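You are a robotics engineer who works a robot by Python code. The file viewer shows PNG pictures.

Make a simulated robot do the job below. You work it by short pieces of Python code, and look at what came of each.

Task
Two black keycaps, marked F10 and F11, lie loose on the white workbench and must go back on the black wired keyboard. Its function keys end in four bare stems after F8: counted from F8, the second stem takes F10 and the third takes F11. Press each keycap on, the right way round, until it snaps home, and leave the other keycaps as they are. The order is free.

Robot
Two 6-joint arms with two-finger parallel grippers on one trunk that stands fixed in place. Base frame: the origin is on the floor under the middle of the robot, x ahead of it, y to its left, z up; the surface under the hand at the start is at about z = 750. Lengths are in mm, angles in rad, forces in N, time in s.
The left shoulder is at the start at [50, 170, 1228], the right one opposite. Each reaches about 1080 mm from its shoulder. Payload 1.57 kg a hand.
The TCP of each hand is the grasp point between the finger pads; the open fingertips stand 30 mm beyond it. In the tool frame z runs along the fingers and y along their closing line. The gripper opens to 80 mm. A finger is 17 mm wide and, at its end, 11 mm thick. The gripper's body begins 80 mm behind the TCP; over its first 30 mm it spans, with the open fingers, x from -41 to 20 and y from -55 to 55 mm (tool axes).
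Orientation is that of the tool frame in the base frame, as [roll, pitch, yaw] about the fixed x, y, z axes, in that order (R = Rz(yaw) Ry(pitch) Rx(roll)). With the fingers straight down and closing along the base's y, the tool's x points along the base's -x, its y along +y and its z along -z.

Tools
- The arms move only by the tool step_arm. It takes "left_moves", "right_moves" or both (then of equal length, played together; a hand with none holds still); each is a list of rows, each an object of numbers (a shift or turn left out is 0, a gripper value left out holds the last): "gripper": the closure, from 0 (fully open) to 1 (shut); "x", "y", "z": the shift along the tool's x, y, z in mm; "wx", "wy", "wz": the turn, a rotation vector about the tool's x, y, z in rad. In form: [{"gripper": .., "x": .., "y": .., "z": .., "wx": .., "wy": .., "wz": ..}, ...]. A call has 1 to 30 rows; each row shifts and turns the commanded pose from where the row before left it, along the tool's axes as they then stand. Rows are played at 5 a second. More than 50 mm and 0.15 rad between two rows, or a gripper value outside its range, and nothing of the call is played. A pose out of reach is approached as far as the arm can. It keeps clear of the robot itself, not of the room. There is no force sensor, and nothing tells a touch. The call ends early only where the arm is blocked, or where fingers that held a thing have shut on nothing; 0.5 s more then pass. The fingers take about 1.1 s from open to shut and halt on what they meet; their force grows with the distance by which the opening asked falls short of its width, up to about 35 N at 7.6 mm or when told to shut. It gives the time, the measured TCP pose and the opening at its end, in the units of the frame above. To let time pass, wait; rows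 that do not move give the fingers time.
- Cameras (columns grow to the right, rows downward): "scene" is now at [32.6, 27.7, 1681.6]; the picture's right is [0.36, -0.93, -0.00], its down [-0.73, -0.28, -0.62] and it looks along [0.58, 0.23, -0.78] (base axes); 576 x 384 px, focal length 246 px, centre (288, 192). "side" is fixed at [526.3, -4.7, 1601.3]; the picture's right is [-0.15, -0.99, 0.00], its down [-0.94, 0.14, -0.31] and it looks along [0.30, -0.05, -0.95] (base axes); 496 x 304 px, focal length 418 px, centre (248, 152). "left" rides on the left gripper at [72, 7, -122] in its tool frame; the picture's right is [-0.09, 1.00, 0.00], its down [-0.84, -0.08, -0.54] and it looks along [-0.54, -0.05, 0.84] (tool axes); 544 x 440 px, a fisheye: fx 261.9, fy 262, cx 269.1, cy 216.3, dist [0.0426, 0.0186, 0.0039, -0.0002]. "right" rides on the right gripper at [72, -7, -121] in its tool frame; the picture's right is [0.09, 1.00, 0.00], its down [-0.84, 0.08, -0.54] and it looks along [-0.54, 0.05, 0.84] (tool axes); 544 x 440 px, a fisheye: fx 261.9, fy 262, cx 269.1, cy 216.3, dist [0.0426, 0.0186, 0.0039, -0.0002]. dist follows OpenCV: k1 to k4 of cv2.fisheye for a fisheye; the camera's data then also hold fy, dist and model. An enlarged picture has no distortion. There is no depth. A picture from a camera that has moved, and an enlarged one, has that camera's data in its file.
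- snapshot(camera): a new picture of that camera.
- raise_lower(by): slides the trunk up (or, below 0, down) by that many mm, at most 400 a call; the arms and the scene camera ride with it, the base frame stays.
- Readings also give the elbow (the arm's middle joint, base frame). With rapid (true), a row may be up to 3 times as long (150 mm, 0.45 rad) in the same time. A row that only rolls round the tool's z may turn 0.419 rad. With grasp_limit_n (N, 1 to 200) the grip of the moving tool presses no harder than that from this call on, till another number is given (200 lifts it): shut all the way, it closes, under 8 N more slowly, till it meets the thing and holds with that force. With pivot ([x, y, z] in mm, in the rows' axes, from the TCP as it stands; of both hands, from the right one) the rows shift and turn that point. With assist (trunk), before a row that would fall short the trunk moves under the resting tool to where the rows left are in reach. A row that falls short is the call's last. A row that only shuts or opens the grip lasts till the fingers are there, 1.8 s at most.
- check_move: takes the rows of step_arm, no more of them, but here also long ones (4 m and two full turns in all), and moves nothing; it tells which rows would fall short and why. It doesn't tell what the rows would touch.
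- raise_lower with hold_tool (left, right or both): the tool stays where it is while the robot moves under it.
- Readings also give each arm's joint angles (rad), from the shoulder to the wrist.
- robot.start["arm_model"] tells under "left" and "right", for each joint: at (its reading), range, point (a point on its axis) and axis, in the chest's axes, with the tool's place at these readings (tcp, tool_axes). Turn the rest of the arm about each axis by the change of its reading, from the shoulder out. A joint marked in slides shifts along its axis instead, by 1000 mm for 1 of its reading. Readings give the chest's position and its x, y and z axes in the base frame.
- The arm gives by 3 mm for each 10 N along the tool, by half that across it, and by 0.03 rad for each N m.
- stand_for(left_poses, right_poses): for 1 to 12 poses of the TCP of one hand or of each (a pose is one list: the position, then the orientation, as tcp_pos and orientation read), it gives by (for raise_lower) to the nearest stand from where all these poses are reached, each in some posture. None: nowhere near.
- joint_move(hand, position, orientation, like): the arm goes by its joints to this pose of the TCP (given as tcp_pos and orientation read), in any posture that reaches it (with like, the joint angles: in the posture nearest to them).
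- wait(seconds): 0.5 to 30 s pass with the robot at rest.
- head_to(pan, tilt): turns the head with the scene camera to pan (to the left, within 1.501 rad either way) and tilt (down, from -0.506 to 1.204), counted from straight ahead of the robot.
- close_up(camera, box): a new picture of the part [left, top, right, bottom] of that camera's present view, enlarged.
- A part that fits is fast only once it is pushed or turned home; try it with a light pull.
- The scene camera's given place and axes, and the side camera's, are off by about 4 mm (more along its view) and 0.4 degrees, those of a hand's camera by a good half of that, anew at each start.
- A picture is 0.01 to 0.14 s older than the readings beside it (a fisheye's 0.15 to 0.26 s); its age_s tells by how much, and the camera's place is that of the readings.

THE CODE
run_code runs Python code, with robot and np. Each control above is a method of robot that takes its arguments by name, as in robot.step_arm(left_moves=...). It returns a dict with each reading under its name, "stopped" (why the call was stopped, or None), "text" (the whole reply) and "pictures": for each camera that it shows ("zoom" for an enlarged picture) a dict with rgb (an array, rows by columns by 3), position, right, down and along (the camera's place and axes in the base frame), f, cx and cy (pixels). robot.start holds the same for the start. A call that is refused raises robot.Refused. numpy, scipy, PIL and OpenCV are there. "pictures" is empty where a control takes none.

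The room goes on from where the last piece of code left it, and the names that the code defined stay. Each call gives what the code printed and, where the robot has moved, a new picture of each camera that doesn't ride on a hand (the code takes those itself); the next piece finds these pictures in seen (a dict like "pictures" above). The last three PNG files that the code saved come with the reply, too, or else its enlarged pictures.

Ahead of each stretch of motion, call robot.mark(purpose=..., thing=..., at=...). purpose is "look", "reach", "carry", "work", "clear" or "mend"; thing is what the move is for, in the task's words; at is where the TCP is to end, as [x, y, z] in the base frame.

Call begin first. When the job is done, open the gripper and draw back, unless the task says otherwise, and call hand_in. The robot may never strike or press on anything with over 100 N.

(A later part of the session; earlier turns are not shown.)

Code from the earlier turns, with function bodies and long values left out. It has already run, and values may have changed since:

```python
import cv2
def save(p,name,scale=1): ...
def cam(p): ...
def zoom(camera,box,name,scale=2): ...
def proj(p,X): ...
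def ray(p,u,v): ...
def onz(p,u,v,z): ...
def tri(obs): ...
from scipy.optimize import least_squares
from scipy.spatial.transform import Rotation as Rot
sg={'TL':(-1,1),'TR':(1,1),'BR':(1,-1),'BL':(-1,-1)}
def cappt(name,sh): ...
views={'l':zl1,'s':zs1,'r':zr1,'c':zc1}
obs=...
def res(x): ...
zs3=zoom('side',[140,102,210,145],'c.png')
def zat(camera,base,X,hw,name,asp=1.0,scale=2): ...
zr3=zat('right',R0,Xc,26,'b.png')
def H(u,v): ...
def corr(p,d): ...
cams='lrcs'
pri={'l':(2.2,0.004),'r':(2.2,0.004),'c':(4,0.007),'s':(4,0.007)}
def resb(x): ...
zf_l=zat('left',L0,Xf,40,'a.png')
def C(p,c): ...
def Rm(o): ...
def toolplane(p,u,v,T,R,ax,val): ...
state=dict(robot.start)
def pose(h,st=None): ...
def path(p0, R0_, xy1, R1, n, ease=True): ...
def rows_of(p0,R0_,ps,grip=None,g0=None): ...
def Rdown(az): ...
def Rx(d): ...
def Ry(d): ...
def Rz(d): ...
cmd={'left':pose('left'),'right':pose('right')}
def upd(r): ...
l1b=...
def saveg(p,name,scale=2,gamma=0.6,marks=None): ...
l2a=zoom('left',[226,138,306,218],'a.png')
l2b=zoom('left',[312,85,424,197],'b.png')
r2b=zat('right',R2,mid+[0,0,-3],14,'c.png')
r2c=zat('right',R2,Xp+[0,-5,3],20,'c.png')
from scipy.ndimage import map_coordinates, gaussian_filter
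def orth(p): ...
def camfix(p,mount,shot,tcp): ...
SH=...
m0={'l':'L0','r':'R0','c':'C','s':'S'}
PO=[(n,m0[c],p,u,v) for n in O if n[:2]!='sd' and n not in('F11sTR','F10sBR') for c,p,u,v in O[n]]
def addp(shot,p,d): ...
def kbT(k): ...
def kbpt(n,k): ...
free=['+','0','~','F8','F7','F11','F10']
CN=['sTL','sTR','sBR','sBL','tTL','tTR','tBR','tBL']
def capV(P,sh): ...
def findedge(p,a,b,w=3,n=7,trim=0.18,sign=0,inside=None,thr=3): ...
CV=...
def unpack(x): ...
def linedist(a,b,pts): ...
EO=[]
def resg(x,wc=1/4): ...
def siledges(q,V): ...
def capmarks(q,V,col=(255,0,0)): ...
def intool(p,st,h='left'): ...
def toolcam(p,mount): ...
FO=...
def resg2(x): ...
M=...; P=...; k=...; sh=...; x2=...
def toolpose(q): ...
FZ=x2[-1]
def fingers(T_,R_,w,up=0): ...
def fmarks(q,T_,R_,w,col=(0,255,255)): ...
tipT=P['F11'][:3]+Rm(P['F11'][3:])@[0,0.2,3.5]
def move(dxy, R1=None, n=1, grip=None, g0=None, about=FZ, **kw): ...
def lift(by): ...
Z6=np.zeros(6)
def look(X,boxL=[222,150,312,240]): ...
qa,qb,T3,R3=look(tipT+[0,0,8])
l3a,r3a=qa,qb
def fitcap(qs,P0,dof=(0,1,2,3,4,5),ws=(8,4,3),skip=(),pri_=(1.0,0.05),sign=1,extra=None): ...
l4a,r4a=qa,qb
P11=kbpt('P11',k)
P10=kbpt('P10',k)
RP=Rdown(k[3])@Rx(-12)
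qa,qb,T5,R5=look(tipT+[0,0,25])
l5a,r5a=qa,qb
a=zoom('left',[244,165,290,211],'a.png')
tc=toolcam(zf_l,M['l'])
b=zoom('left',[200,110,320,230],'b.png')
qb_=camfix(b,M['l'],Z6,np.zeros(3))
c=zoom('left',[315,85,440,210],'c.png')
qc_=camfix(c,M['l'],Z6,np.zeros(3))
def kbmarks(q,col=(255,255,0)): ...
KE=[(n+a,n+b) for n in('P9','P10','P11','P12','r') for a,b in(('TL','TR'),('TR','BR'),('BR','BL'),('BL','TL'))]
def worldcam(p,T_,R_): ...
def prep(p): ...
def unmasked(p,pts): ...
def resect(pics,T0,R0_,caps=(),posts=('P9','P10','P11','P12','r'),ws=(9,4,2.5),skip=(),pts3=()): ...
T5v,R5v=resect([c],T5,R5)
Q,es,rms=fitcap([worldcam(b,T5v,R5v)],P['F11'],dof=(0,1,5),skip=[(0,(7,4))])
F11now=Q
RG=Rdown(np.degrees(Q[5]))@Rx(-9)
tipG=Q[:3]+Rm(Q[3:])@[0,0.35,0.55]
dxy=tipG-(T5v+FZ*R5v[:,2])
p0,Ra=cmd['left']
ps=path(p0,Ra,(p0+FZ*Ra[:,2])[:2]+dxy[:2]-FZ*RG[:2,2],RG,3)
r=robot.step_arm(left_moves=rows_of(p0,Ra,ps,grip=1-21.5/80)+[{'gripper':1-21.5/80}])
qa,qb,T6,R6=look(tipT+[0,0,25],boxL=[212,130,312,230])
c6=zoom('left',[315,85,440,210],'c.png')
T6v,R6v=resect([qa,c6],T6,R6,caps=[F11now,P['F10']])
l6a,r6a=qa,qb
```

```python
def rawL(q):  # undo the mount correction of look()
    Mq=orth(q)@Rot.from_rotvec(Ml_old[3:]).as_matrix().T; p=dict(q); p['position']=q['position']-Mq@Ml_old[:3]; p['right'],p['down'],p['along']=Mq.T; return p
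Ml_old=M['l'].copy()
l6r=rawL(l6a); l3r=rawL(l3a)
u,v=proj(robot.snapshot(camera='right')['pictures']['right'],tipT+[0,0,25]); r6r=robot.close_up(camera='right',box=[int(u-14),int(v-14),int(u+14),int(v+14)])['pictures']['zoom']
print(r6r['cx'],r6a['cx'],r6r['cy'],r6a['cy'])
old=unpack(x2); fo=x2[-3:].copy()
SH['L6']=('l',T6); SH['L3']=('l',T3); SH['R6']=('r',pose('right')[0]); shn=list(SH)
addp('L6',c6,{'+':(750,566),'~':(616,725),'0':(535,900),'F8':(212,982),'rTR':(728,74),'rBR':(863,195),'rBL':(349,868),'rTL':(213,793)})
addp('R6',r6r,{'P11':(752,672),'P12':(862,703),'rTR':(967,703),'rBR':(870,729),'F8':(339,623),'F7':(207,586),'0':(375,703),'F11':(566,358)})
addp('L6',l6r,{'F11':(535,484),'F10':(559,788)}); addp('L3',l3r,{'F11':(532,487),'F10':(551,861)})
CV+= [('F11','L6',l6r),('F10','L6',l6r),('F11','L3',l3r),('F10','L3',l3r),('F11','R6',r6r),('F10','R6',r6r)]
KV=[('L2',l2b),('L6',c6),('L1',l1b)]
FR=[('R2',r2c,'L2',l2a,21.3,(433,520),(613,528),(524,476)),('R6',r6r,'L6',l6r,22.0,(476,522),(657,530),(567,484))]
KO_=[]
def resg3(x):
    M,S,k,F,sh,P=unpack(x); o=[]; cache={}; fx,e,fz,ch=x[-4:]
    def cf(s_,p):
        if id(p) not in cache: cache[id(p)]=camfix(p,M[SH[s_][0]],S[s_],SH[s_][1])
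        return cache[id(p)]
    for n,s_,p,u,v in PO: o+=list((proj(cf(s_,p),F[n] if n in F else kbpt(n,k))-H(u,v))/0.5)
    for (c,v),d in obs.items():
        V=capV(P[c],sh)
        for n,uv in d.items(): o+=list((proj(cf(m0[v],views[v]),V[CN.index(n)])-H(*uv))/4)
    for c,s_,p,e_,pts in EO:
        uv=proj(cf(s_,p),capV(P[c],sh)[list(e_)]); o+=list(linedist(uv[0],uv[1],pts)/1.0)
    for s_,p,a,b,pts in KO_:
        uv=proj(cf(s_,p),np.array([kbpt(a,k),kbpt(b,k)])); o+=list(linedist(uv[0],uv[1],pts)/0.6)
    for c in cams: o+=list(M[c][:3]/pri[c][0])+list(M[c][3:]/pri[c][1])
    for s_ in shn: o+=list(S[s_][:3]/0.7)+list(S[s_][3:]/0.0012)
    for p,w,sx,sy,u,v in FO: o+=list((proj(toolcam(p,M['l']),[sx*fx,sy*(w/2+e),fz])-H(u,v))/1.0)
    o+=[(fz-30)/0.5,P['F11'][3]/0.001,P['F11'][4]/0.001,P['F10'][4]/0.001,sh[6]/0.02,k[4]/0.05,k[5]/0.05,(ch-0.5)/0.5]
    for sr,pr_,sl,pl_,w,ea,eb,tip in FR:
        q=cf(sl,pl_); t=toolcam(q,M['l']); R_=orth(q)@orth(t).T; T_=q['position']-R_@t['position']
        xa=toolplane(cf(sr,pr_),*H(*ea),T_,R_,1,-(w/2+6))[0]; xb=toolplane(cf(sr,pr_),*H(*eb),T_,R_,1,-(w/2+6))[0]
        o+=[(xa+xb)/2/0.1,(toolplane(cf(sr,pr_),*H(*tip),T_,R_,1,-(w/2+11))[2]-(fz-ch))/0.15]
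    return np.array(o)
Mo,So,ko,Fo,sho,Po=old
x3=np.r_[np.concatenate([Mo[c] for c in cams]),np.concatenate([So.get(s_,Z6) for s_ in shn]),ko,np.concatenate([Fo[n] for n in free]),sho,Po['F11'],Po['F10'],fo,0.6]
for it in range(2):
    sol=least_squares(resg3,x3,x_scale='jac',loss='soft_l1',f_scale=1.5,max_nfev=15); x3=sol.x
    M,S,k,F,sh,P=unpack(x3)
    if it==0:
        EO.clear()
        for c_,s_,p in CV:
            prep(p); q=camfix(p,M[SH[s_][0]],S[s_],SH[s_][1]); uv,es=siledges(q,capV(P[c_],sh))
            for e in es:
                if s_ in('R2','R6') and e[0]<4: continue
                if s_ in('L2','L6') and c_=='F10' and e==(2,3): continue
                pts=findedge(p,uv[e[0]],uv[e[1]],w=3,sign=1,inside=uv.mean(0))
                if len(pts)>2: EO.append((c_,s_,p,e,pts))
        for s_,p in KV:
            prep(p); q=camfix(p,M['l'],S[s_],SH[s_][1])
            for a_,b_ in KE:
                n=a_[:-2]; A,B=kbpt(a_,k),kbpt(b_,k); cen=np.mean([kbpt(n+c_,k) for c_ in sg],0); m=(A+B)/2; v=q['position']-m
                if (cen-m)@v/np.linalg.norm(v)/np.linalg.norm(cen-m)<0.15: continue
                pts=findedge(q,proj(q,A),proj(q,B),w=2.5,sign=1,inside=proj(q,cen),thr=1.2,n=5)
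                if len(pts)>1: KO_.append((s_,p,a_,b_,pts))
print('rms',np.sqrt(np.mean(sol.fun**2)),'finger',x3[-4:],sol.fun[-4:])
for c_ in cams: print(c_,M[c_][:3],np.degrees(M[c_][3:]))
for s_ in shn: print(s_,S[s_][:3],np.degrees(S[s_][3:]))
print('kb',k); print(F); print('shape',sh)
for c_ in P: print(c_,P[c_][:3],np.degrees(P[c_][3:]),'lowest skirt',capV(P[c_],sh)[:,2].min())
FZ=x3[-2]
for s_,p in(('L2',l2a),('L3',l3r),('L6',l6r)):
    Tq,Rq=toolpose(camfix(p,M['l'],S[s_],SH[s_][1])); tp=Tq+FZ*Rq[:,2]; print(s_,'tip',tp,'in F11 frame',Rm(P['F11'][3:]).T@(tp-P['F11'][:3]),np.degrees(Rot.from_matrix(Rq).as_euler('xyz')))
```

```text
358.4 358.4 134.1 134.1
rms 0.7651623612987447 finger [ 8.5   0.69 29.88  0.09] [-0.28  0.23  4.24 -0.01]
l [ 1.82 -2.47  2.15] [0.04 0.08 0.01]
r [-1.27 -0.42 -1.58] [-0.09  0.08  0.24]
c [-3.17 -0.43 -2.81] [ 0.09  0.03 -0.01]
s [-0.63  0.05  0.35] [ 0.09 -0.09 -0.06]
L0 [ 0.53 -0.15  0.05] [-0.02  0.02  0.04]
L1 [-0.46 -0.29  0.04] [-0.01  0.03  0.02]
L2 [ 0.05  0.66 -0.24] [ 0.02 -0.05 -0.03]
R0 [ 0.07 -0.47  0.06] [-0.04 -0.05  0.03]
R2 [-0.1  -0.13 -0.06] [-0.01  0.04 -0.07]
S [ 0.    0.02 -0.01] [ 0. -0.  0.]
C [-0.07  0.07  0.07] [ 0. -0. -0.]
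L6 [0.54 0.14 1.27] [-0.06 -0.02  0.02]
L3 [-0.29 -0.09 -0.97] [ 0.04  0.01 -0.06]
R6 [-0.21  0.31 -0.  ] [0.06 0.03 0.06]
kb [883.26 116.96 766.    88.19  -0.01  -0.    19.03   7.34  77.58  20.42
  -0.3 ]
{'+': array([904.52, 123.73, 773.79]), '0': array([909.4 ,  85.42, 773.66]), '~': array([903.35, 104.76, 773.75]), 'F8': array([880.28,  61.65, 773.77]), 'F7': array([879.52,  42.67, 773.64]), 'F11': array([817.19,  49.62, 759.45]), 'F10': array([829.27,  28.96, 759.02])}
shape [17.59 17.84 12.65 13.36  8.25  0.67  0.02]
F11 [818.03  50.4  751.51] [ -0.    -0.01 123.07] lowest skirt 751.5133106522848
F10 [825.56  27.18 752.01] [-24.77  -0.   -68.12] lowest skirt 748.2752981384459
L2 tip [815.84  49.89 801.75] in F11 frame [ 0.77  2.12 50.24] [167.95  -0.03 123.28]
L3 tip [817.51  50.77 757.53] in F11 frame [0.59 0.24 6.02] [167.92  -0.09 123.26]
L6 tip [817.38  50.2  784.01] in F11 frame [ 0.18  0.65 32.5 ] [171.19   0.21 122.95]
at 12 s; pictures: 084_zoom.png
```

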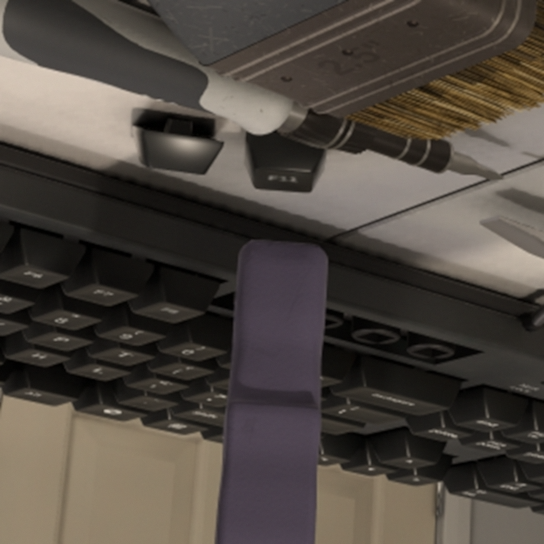

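```python
lift(-31.7)
def look(X,boxL=[222,150,312,240],boxK=None):
    a=robot.close_up(camera='left',box=boxL)['pictures']['zoom']
    Rb=robot.snapshot(camera='right')['pictures']['right']; u,v=proj(Rb,X)
    b=robot.close_up(camera='right',box=[int(u-14),int(v-14),int(u+14),int(v+14)])['pictures']['zoom']
    qb=camfix(b,M['r'],Z6,np.zeros(3))
    T_,R_=toolpose(camfix(a,M['l'],Z6,np.zeros(3)))
    Tr,Rr_=pose('left'); Rmid=R_@Rot.from_rotvec(0.5*Rot.from_matrix(R_.T@Rr_).as_rotvec()).as_matrix()
    print('tip by camera',T_+FZ*R_[:,2],'by reading',Tr+FZ*Rr_[:,2])
    return a,qb,(T_+Tr)/2,Rmid
def zk(X,hw=60):
    Lb=robot.snapshot(camera='left')['pictures']['left']; u,v=proj(Lb,X)
    return robot.close_up(camera='left',box=[int(max(u-hw,0)),int(max(v-hw,0)),int(min(u+hw,544)),int(min(v+hw,440))])['pictures']['zoom']
KO,KR=kbT(k)
a,qb,T7,R7=look(P['F11'][:3]+[0,0,12]); c=zk(KO)
T7,R7=resect([a,c],T7,R7,caps=[P['F11'],P['F10']],ws=(12,5,2.5))
print('in F11 frame',Rm(P['F11'][3:]).T@(T7+FZ*R7[:,2]-P['F11'][:3]))
for nm,q in(('a.png',worldcam(a,T7,R7)),('b.png',qb),('c.png',worldcam(c,T7,R7))):
    saveg(q,nm,marks=capmarks(q,capV(P['F11'],sh))+capmarks(q,capV(P['F10'],sh))+fmarks(q,T7,R7,22)+kbmarks(q))
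l7a,r7a=a,qb
```

```text
t 13.0 L [812.7  47.2 782. ] [2.992, 0.001, 2.142] w 21.9 chest 1000.8 stopped None
tip by camera [817.07  49.55 753.76] by reading [816.46  49.58 752.46]
resect tip [816.59  50.22 753.06] sd [0.04 0.05 0.1 ] rot [ 0.05 -0.    0.02] edges 16 median res 0.17
in F11 frame [0.63 1.3  1.55]
at 13 s; pictures: scene, side, a.png, b.png, c.png
```

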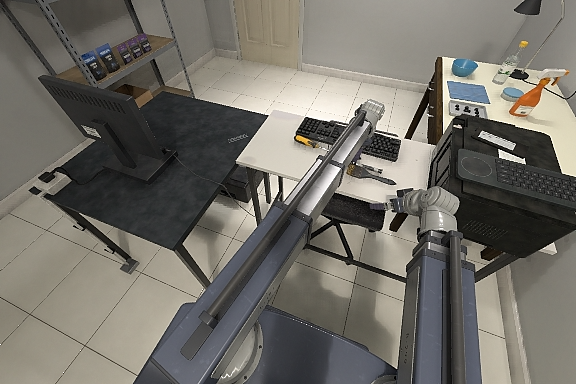

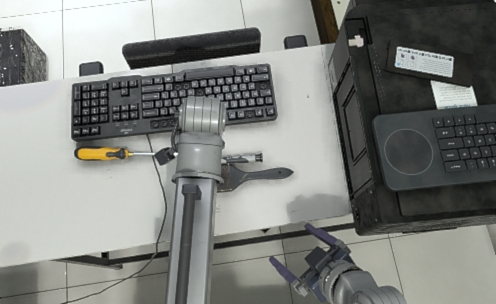

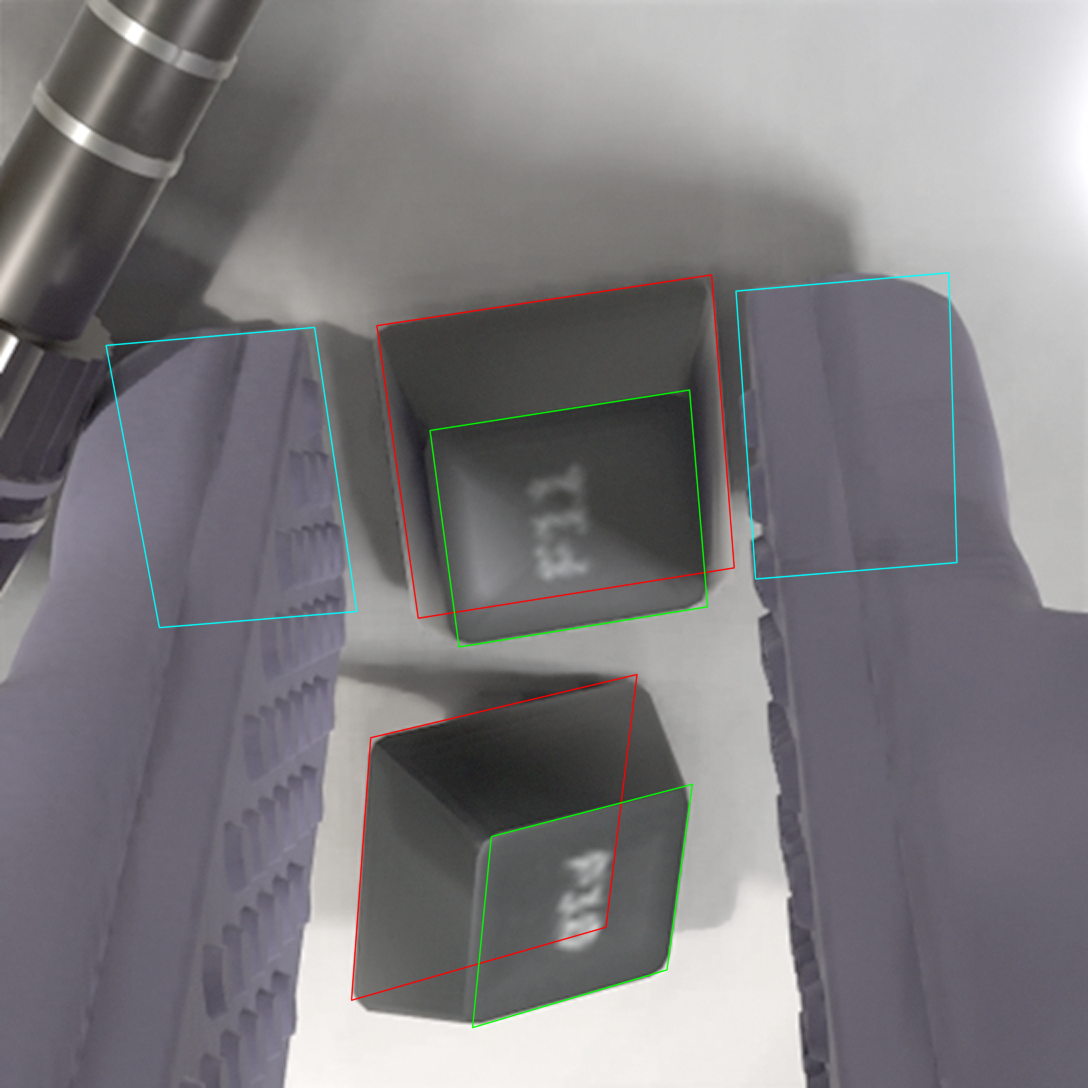

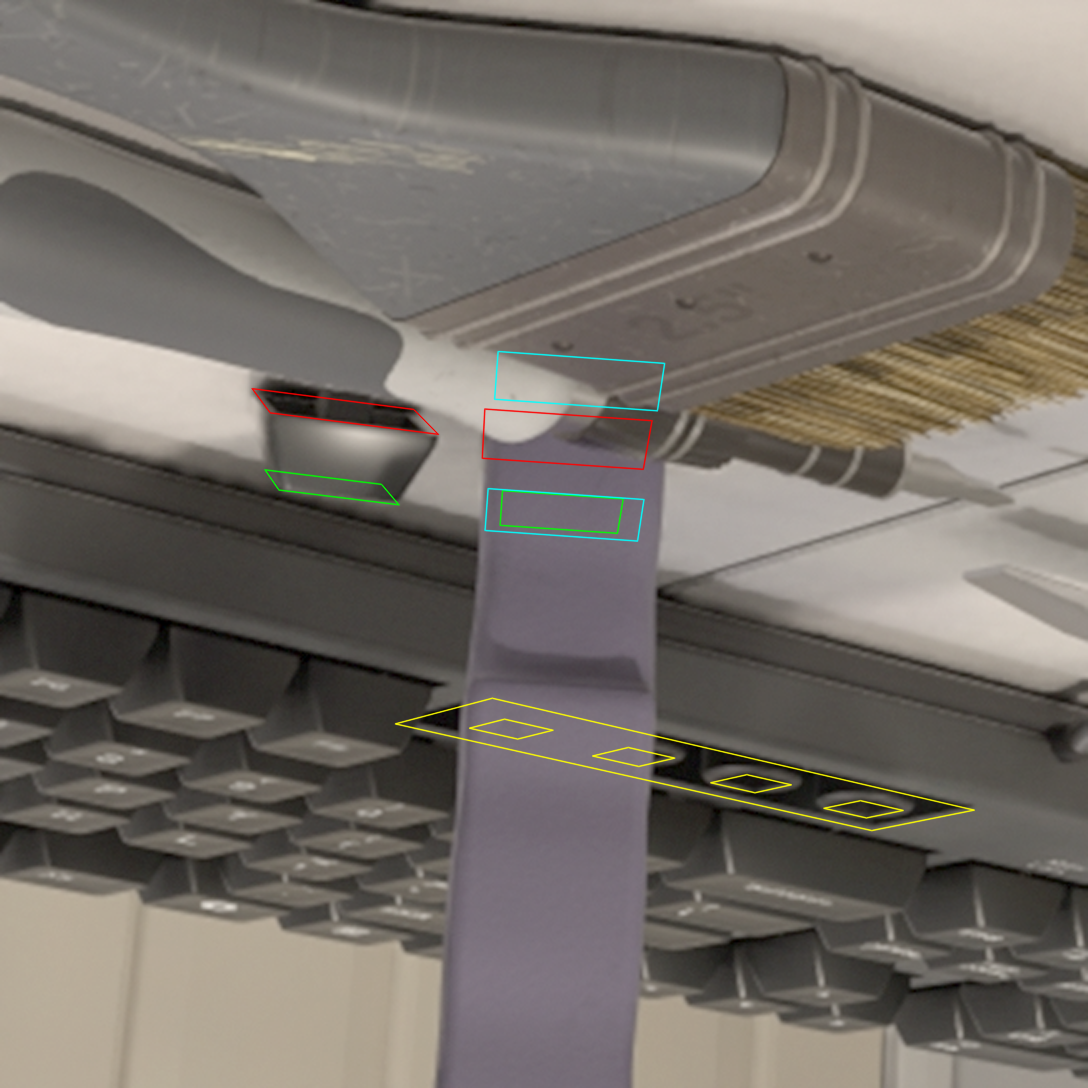

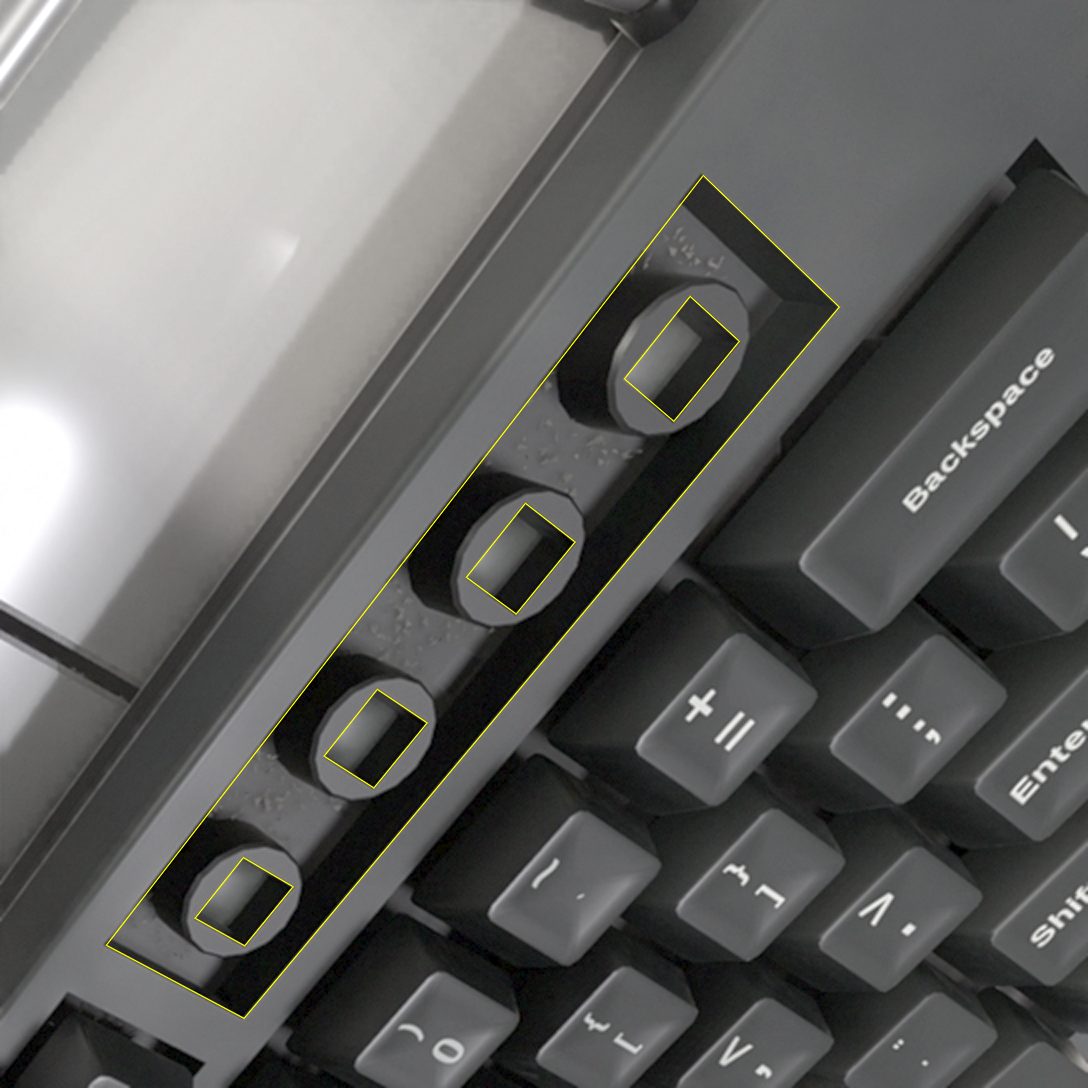

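```python
def shift_between(pa,pb,ua,va,hw=30):
    # where the patch round (ua,va) of pa is found in pb
    ga=np.asarray(pa['rgb'],np.float32).mean(2); gb=np.asarray(pb['rgb'],np.float32).mean(2)
    ua,va=int(ua),int(va); t=ga[va-hw//2:va+hw//2+1,ua-hw:ua+hw+1]; m=cv2.matchTemplate(gb,t,cv2.TM_CCOEFF_NORMED); j,i=np.unravel_index(m.argmax(),m.shape)
    dx=0.5*(m[j,i-1]-m[j,i+1])/(m[j,i-1]-2*m[j,i]+m[j,i+1]); dy=0.5*(m[j-1,i]-m[j+1,i])/(m[j-1,i]-2*m[j,i]+m[j+1,i])
    return np.array([i+dx+hw,j+dy+hw//2]),m.max()
ref=r7a
for X,uv in((kbpt('P12',k),(432,404)),(F['F8'],(163,373))):
  for nm,p,cz in(('r3',r3a,-224.5),('r4',r4a,-225.5),('r5',r5a,-195.5),('r6',r6a,-195.5),('r7',r7a,-227.2),('r2',r2b,-180)):
    w,sc=shift_between(ref,p,*uv,hw=24)
    q=dict(p); q.update({k_:ref[k_] for k_ in('position','right','down','along')}); d=ray(q,*w)
    hd=np.linalg.norm((X-q['position'])[:2]); zc=X[2]-d[2]/np.hypot(d[0],d[1])*hd
    print(nm,round(sc,2),'cam z',round(zc,2),'minus cmd',round(zc-cz,2),'az mm',round(np.arctan2(d[1],d[0])*hd,2))
a=zoom('left',[222,160,272,210],'a.png'); saveg(a,'a.png',gamma=0.5)
print(state['left_joint angles'],state['trunk travel left (down, up)'])
# table height from the seam, seen from left and side
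for z in (748,749,750,751):
    pts=[onz(camfix(l2b,M['l'],S['L2'],SH['L2'][1]),*H(100,497),z),onz(worldcam(c,T7,R7),*H(65,650),z),onz(camfix(l1b,M['l'],S['L1'],SH['L1'][1]),*H(260,562),z),onz(camfix(r2c,M['r'],S['R2'],SH['R2'][1]),*H(680,323),z),onz(camfix(zr3,M['r'],S['R0'],SH['R0'][1]),*H(540,248),z),onz(camfix(zs3,M['s'],S['S'],SH['S'][1]),*H(551,480),z)]
    print(z,np.array(pts)[:,:2].round(1).tolist())
```

```text
r3 0.98 cam z 881.27 minus cmd 1105.77 az mm 354.04
r4 0.98 cam z 880.69 minus cmd 1106.19 az mm 353.52
r5 0.65 cam z 910.53 minus cmd 1106.03 az mm 354.06
r6 0.64 cam z 910.42 minus cmd 1105.92 az mm 354.11
r7 1.0 cam z 879.73 minus cmd 1106.93 az mm 353.29
r2 0.51 cam z 921.58 minus cmd 1101.58 az mm 334.59
r3 0.99 cam z 881.62 minus cmd 1106.12 az mm 255.74
r4 0.98 cam z 881.06 minus cmd 1106.56 az mm 255.5
r5 0.92 cam z 910.92 minus cmd 1106.42 az mm 255.75
r6 0.94 cam z 910.79 minus cmd 1106.29 az mm 255.65
r7 1.0 cam z 880.07 minus cmd 1107.27 az mm 255.17
r2 0.91 cam z 910.63 minus cmd 1090.63 az mm 226.22
[-0.188, 0.0, 0.159, 0.188, -0.105, -1.463, -0.803] [-506.0, 464.0]
748 [[855.4, 100.4], [859.3, 100.3], [859.0, 99.5], [858.9, 100.8], [861.8, 101.0], [857.6, 99.9]]
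749 [[854.9, 100.4], [858.7, 100.4], [858.7, 99.5], [856.7, 99.3], [861.2, 100.1], [857.2, 99.8]]
750 [[854.4, 100.4], [858.1, 100.4], [858.5, 99.5], [854.6, 97.7], [860.5, 99.2], [856.8, 99.7]]
751 [[853.9, 100.4], [857.5, 100.4], [858.2, 99.5], [852.4, 96.1], [859.8, 98.3], [856.4, 99.5]]
at 13 s; pictures: a.png
```

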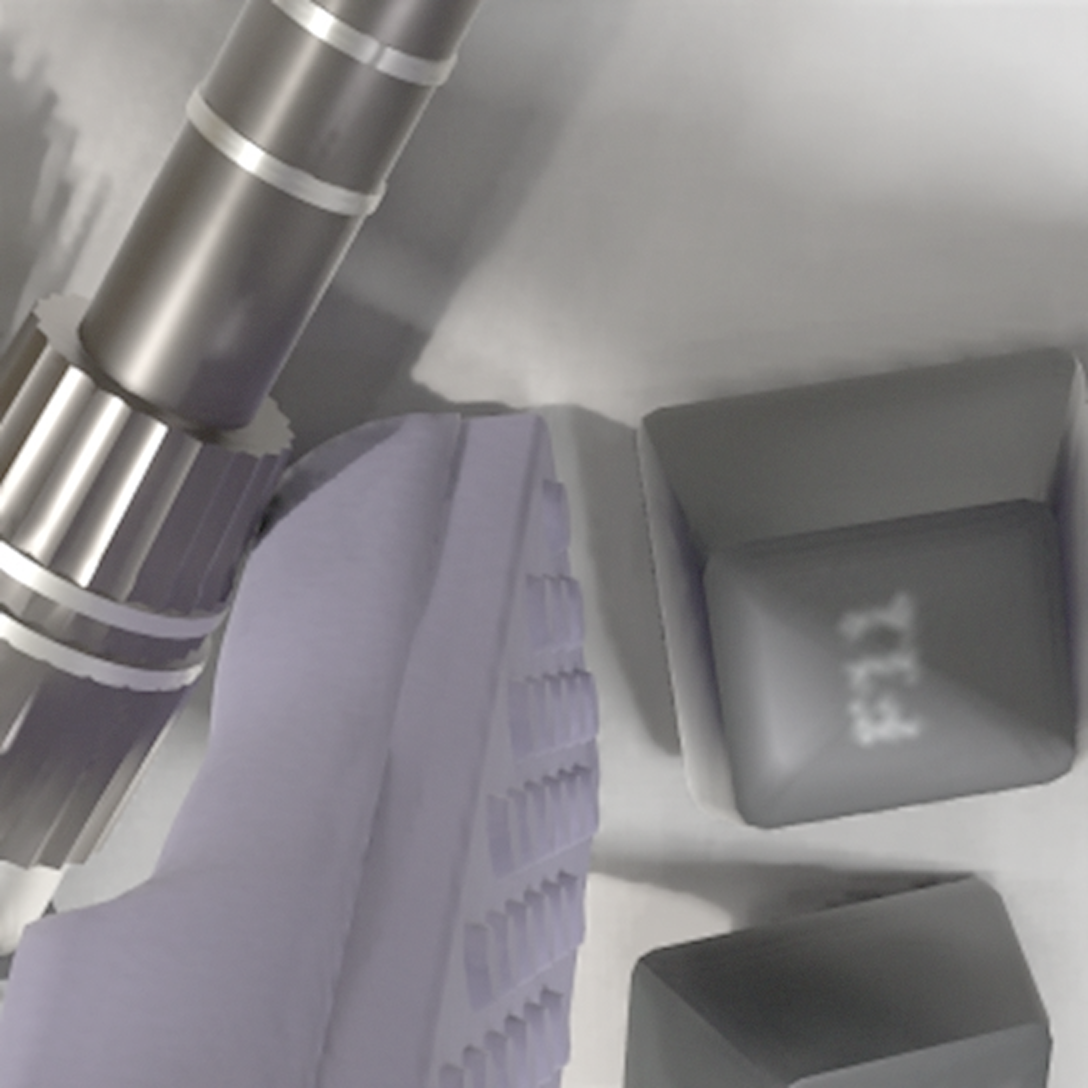

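```python
lift(-1.2)
a,qb,T8,R8=look(P['F11'][:3]+[0,0,12]); c=zk(KO)
T8,R8=resect([a,c],T8,R8,caps=[P['F11'],P['F10']],ws=(12,5,2.5))
print('in F11 frame',Rm(P['F11'][3:]).T@(T8+FZ*R8[:,2]-P['F11'][:3]),[f[:,2].min() for f in fingers(T8,R8,21.7)])
def rz(p):
    out=[]
    for X,uv in((kbpt('P12',k),(432,404)),(F['F8'],(163,373))):
        w,sc=shift_between(r7a,p,*uv,hw=24); q=dict(p); q.update({k_:r7a[k_] for k_ in('position','right','down','along')}); d=ray(q,*w)
        hd=np.linalg.norm((X-q['position'])[:2]); out.append((round(float(sc),2),round(float(X[2]-d[2]/np.hypot(d[0],d[1])*hd),2)))
    return out
print(rz(qb))
q=worldcam(a,T8,R8); saveg(q,'a.png',marks=capmarks(q,capV(P['F11'],sh))+capmarks(q,capV(P['F10'],sh))+fmarks(q,T8,R8,22))
```

```text
t 13.6 L [812.3  47.  781.8] [2.992, 0.002, 2.142] w 20.9 chest 999.0 stopped None
tip by camera [815.91  49.91 752.85] by reading [816.08  49.36 752.26]
resect tip [816.52  50.12 752.85] sd [0.04 0.05 0.11] rot [0.04 0.02 0.1 ] edges 16 median res 0.2
in F11 frame [0.59 1.42 1.33] [np.float64(749.5730641664563), np.float64(754.4537218999888)]
[(0.99, 879.2), (1.0, 879.57)]
at 14 s; pictures: scene, side, a.png
```

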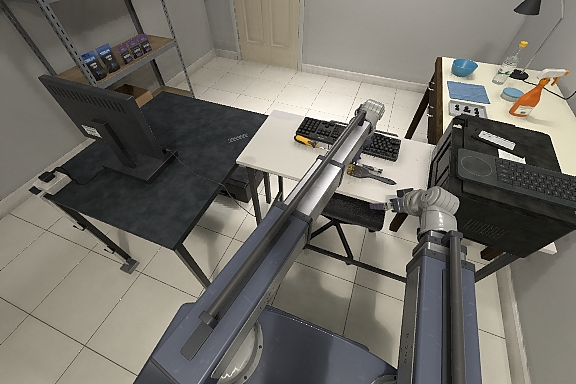

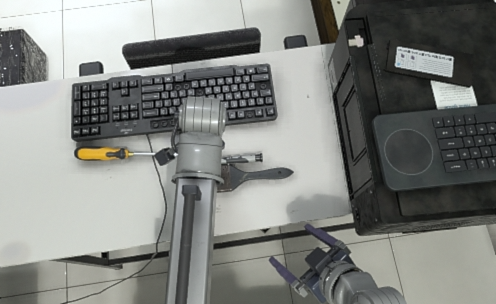

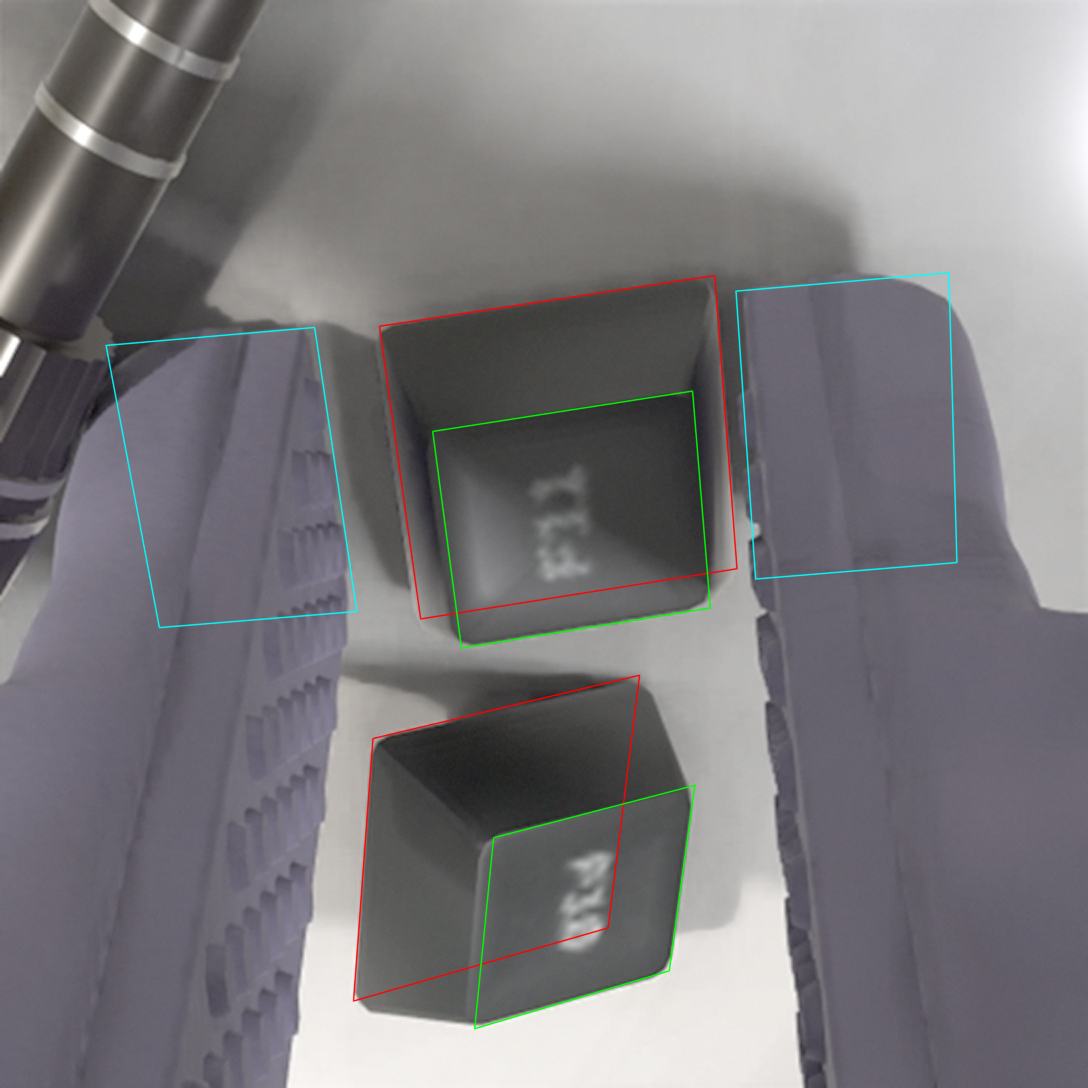

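```python
lift(2.2)
a,qb,T8,R8=look(P['F11'][:3]+[0,0,12]); c=zk(KO)
T8,R8=resect([a,c],T8,R8,caps=[P['F11'],P['F10']],ws=(12,5,2.5))
print('in F11 frame',Rm(P['F11'][3:]).T@(T8+FZ*R8[:,2]-P['F11'][:3]),[f[:,2].min() for f in fingers(T8,R8,21.7)])
print(rz(qb))
q=worldcam(a,T8,R8); saveg(q,'a.png',marks=capmarks(q,capV(P['F11'],sh))+capmarks(q,capV(P['F10'],sh))+fmarks(q,T8,R8,22))
```

```text
t 14.5 L [812.8  46.8 782.3] [2.99, 0.001, 2.142] w 22.0 chest 1000.4 stopped None
tip by camera [816.24  49.31 752.7 ] by reading [816.61  49.21 752.77]
resect tip [816.82  50.16 752.74] sd [0.05 0.08 0.16] rot [-0.1   0.06  0.1 ] edges 15 median res 0.22
in F11 frame [0.46 1.14 1.23] [np.float64(749.4504651182945), np.float64(754.3669940522841)]
[(0.95, 879.87), (0.99, 880.27)]
at 14 s; pictures: scene, side, a.png
```

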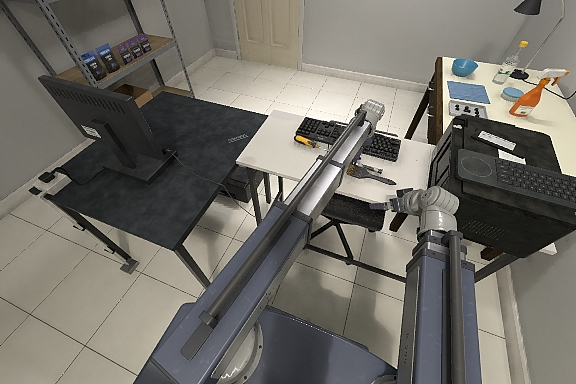

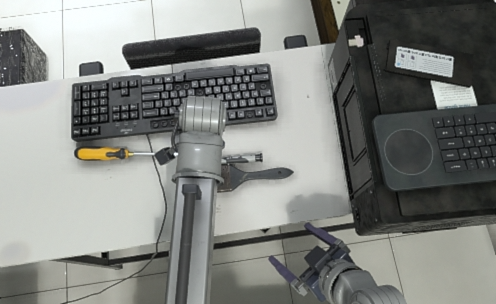

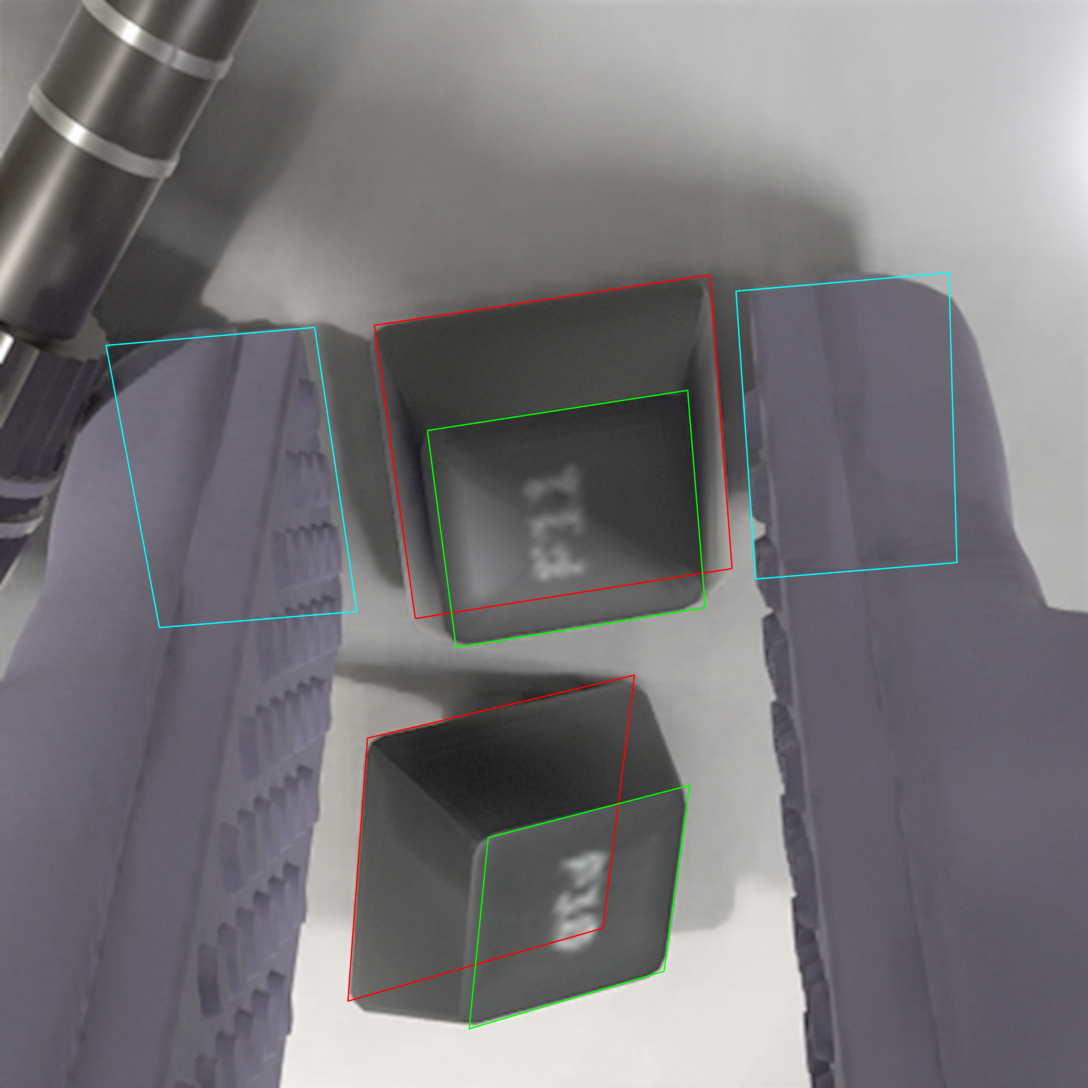

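```python
p0,Ra=cmd['left']; d=np.array([0.837,0.547,0])*0.6
rows=rows_of(p0,Ra,[(p0+d,Ra)])+[{'gripper':1.0}]
r=robot.step_arm(left_moves=rows,grasp_limit_n=5); cmd['left']=(p0+d,Ra); upd(r)
a,qb,T8,R8=look(P['F11'][:3]+[0,0,12]); c=zk(KO)
T8,R8=resect([a,c],T8,R8,caps=[P['F10']],ws=(12,5,2.5))
print('in F11 frame',Rm(P['F11'][3:]).T@(T8+FZ*R8[:,2]-P['F11'][:3]),[f[:,2].min() for f in fingers(T8,R8,17)])
print(rz(qb))
q=worldcam(a,T8,R8); saveg(q,'a.png',marks=capmarks(q,capV(P['F11'],sh))+capmarks(q,capV(P['F10'],sh))+fmarks(q,T8,R8,state['left_grip_width'])); l9a=a
saveg(a,'b.png',gamma=0.5)
```

```text
t 15.4 L [813.6  47.3 782.8] [2.99, 0.001, 2.142] w 16.7 chest 1000.7 stopped None
tip by camera [816.62  49.68 753.2 ] by reading [817.41  49.71 753.27]
resect tip [817.23  49.94 753.46] sd [0.06 0.07 0.12] rot [-0.02  0.    0.05] edges 11 median res 0.14
in F11 frame [0.05 0.92 1.94] [np.float64(750.4870611309261), np.float64(754.751721988955)]
[(0.96, 879.52), (1.0, 879.97)]
at 15 s; pictures: scene, side, a.png, b.png
```

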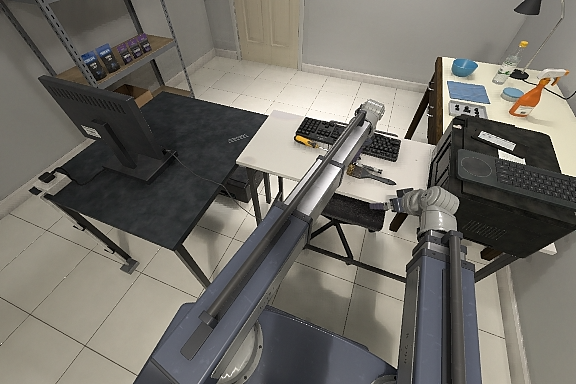

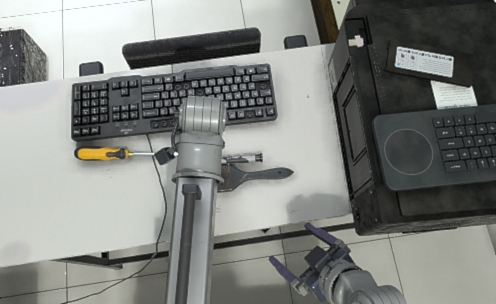

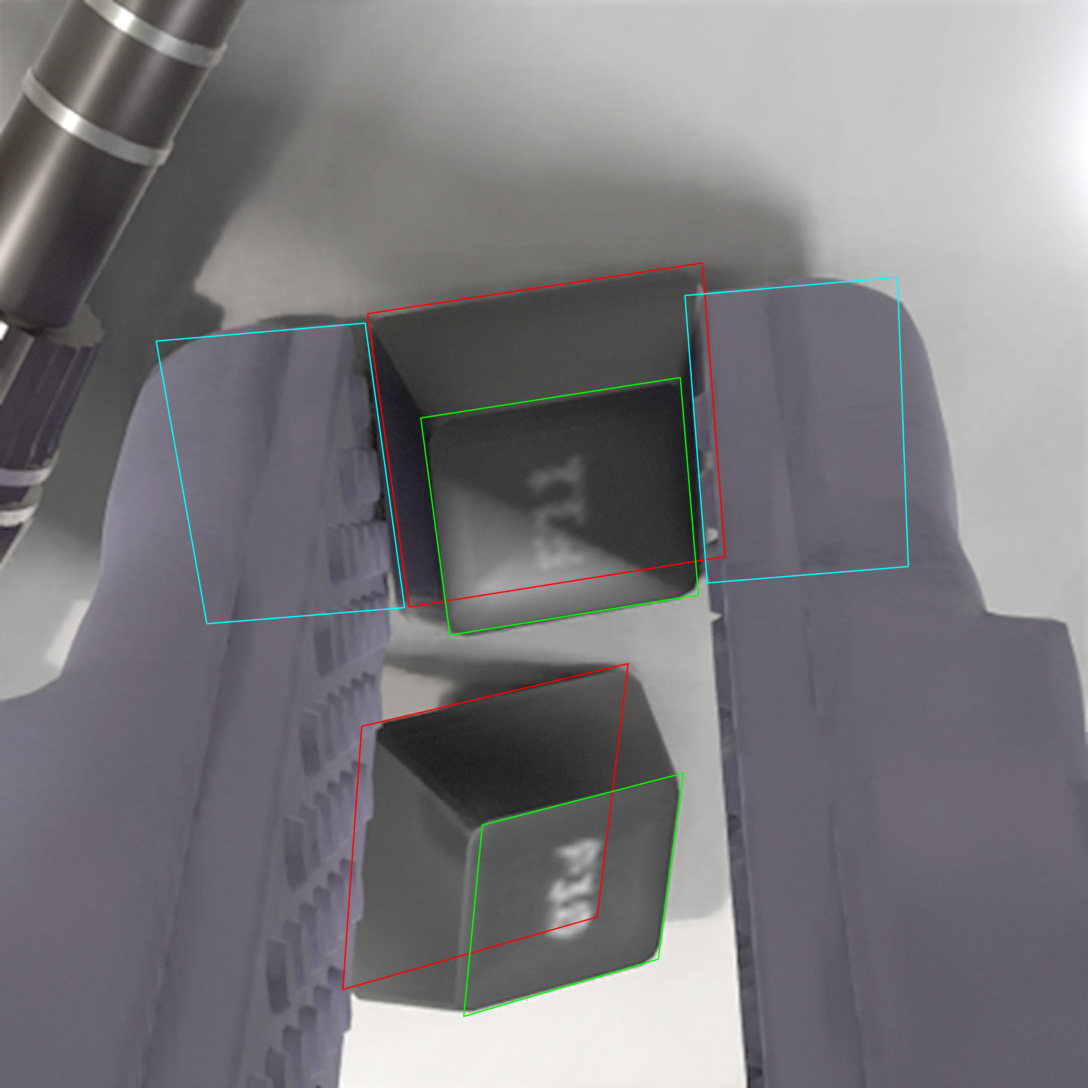

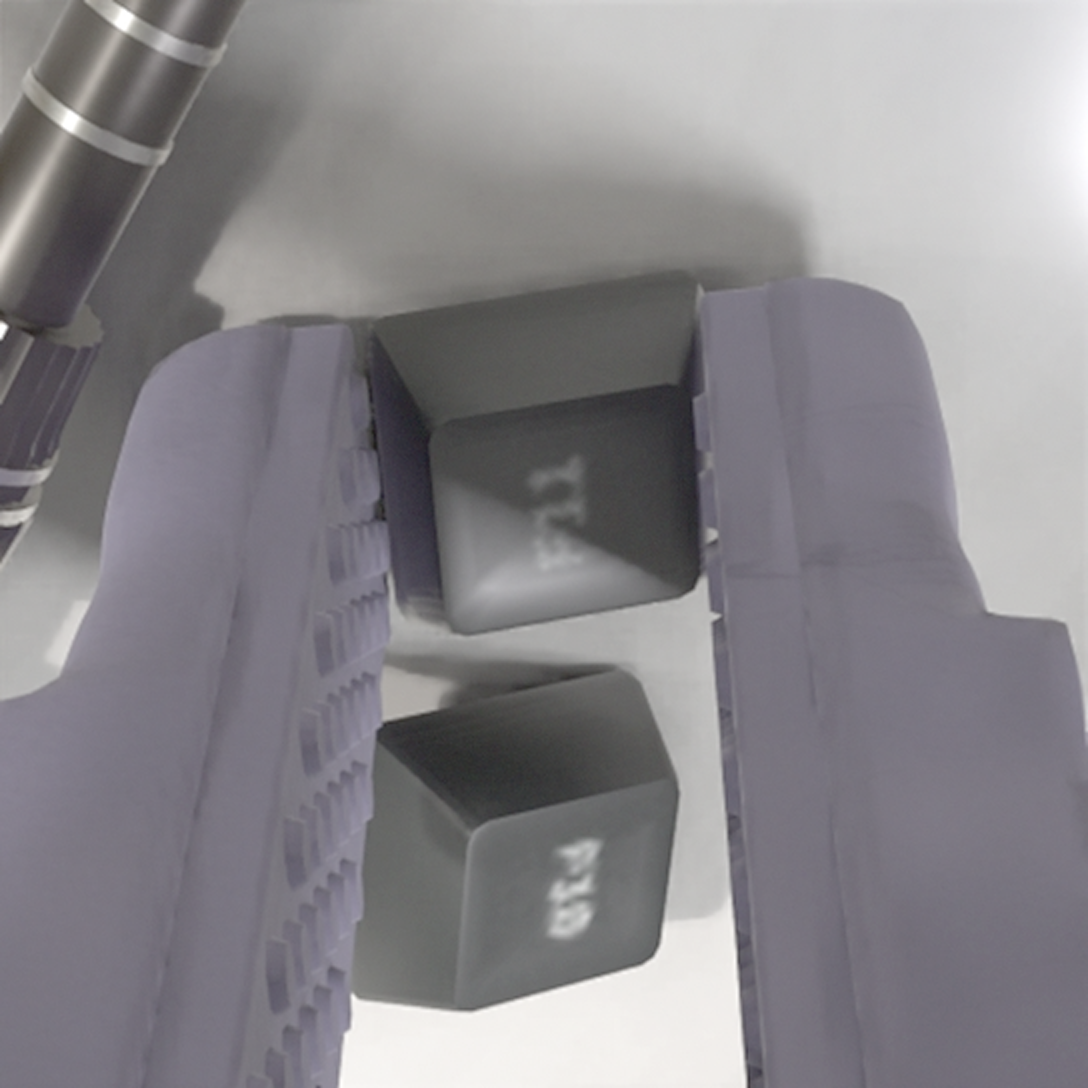

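```python
upd(robot.wait(seconds=0.5))
a0=zoom('left',[222,150,312,240],'a.png'); saveg(a0,'a.png',gamma=0.5)
robot.mark(purpose='carry',thing='F11 keycap',at=(kbpt('P11',k)+[-5,0,33]).tolist())
lift(5)
a,qb,T8,R8=look(P['F11'][:3]+[0,0,12]); saveg(a,'b.png',gamma=0.5); saveg(qb,'c.png'); l10a=a
```

```text
t 15.9 L [813.6  47.5 782.8] [2.99, 0.001, 2.142] w 16.7 chest 1000.7 stopped None
t 16.6 L [813.5  47.4 789.1] [2.99, 0.001, 2.142] w 16.7 chest 1007.5 stopped None
tip by camera [817.69  50.9  757.78] by reading [817.31  49.81 759.57]
at 17 s; pictures: scene, side, a.png, b.png, c.png
```

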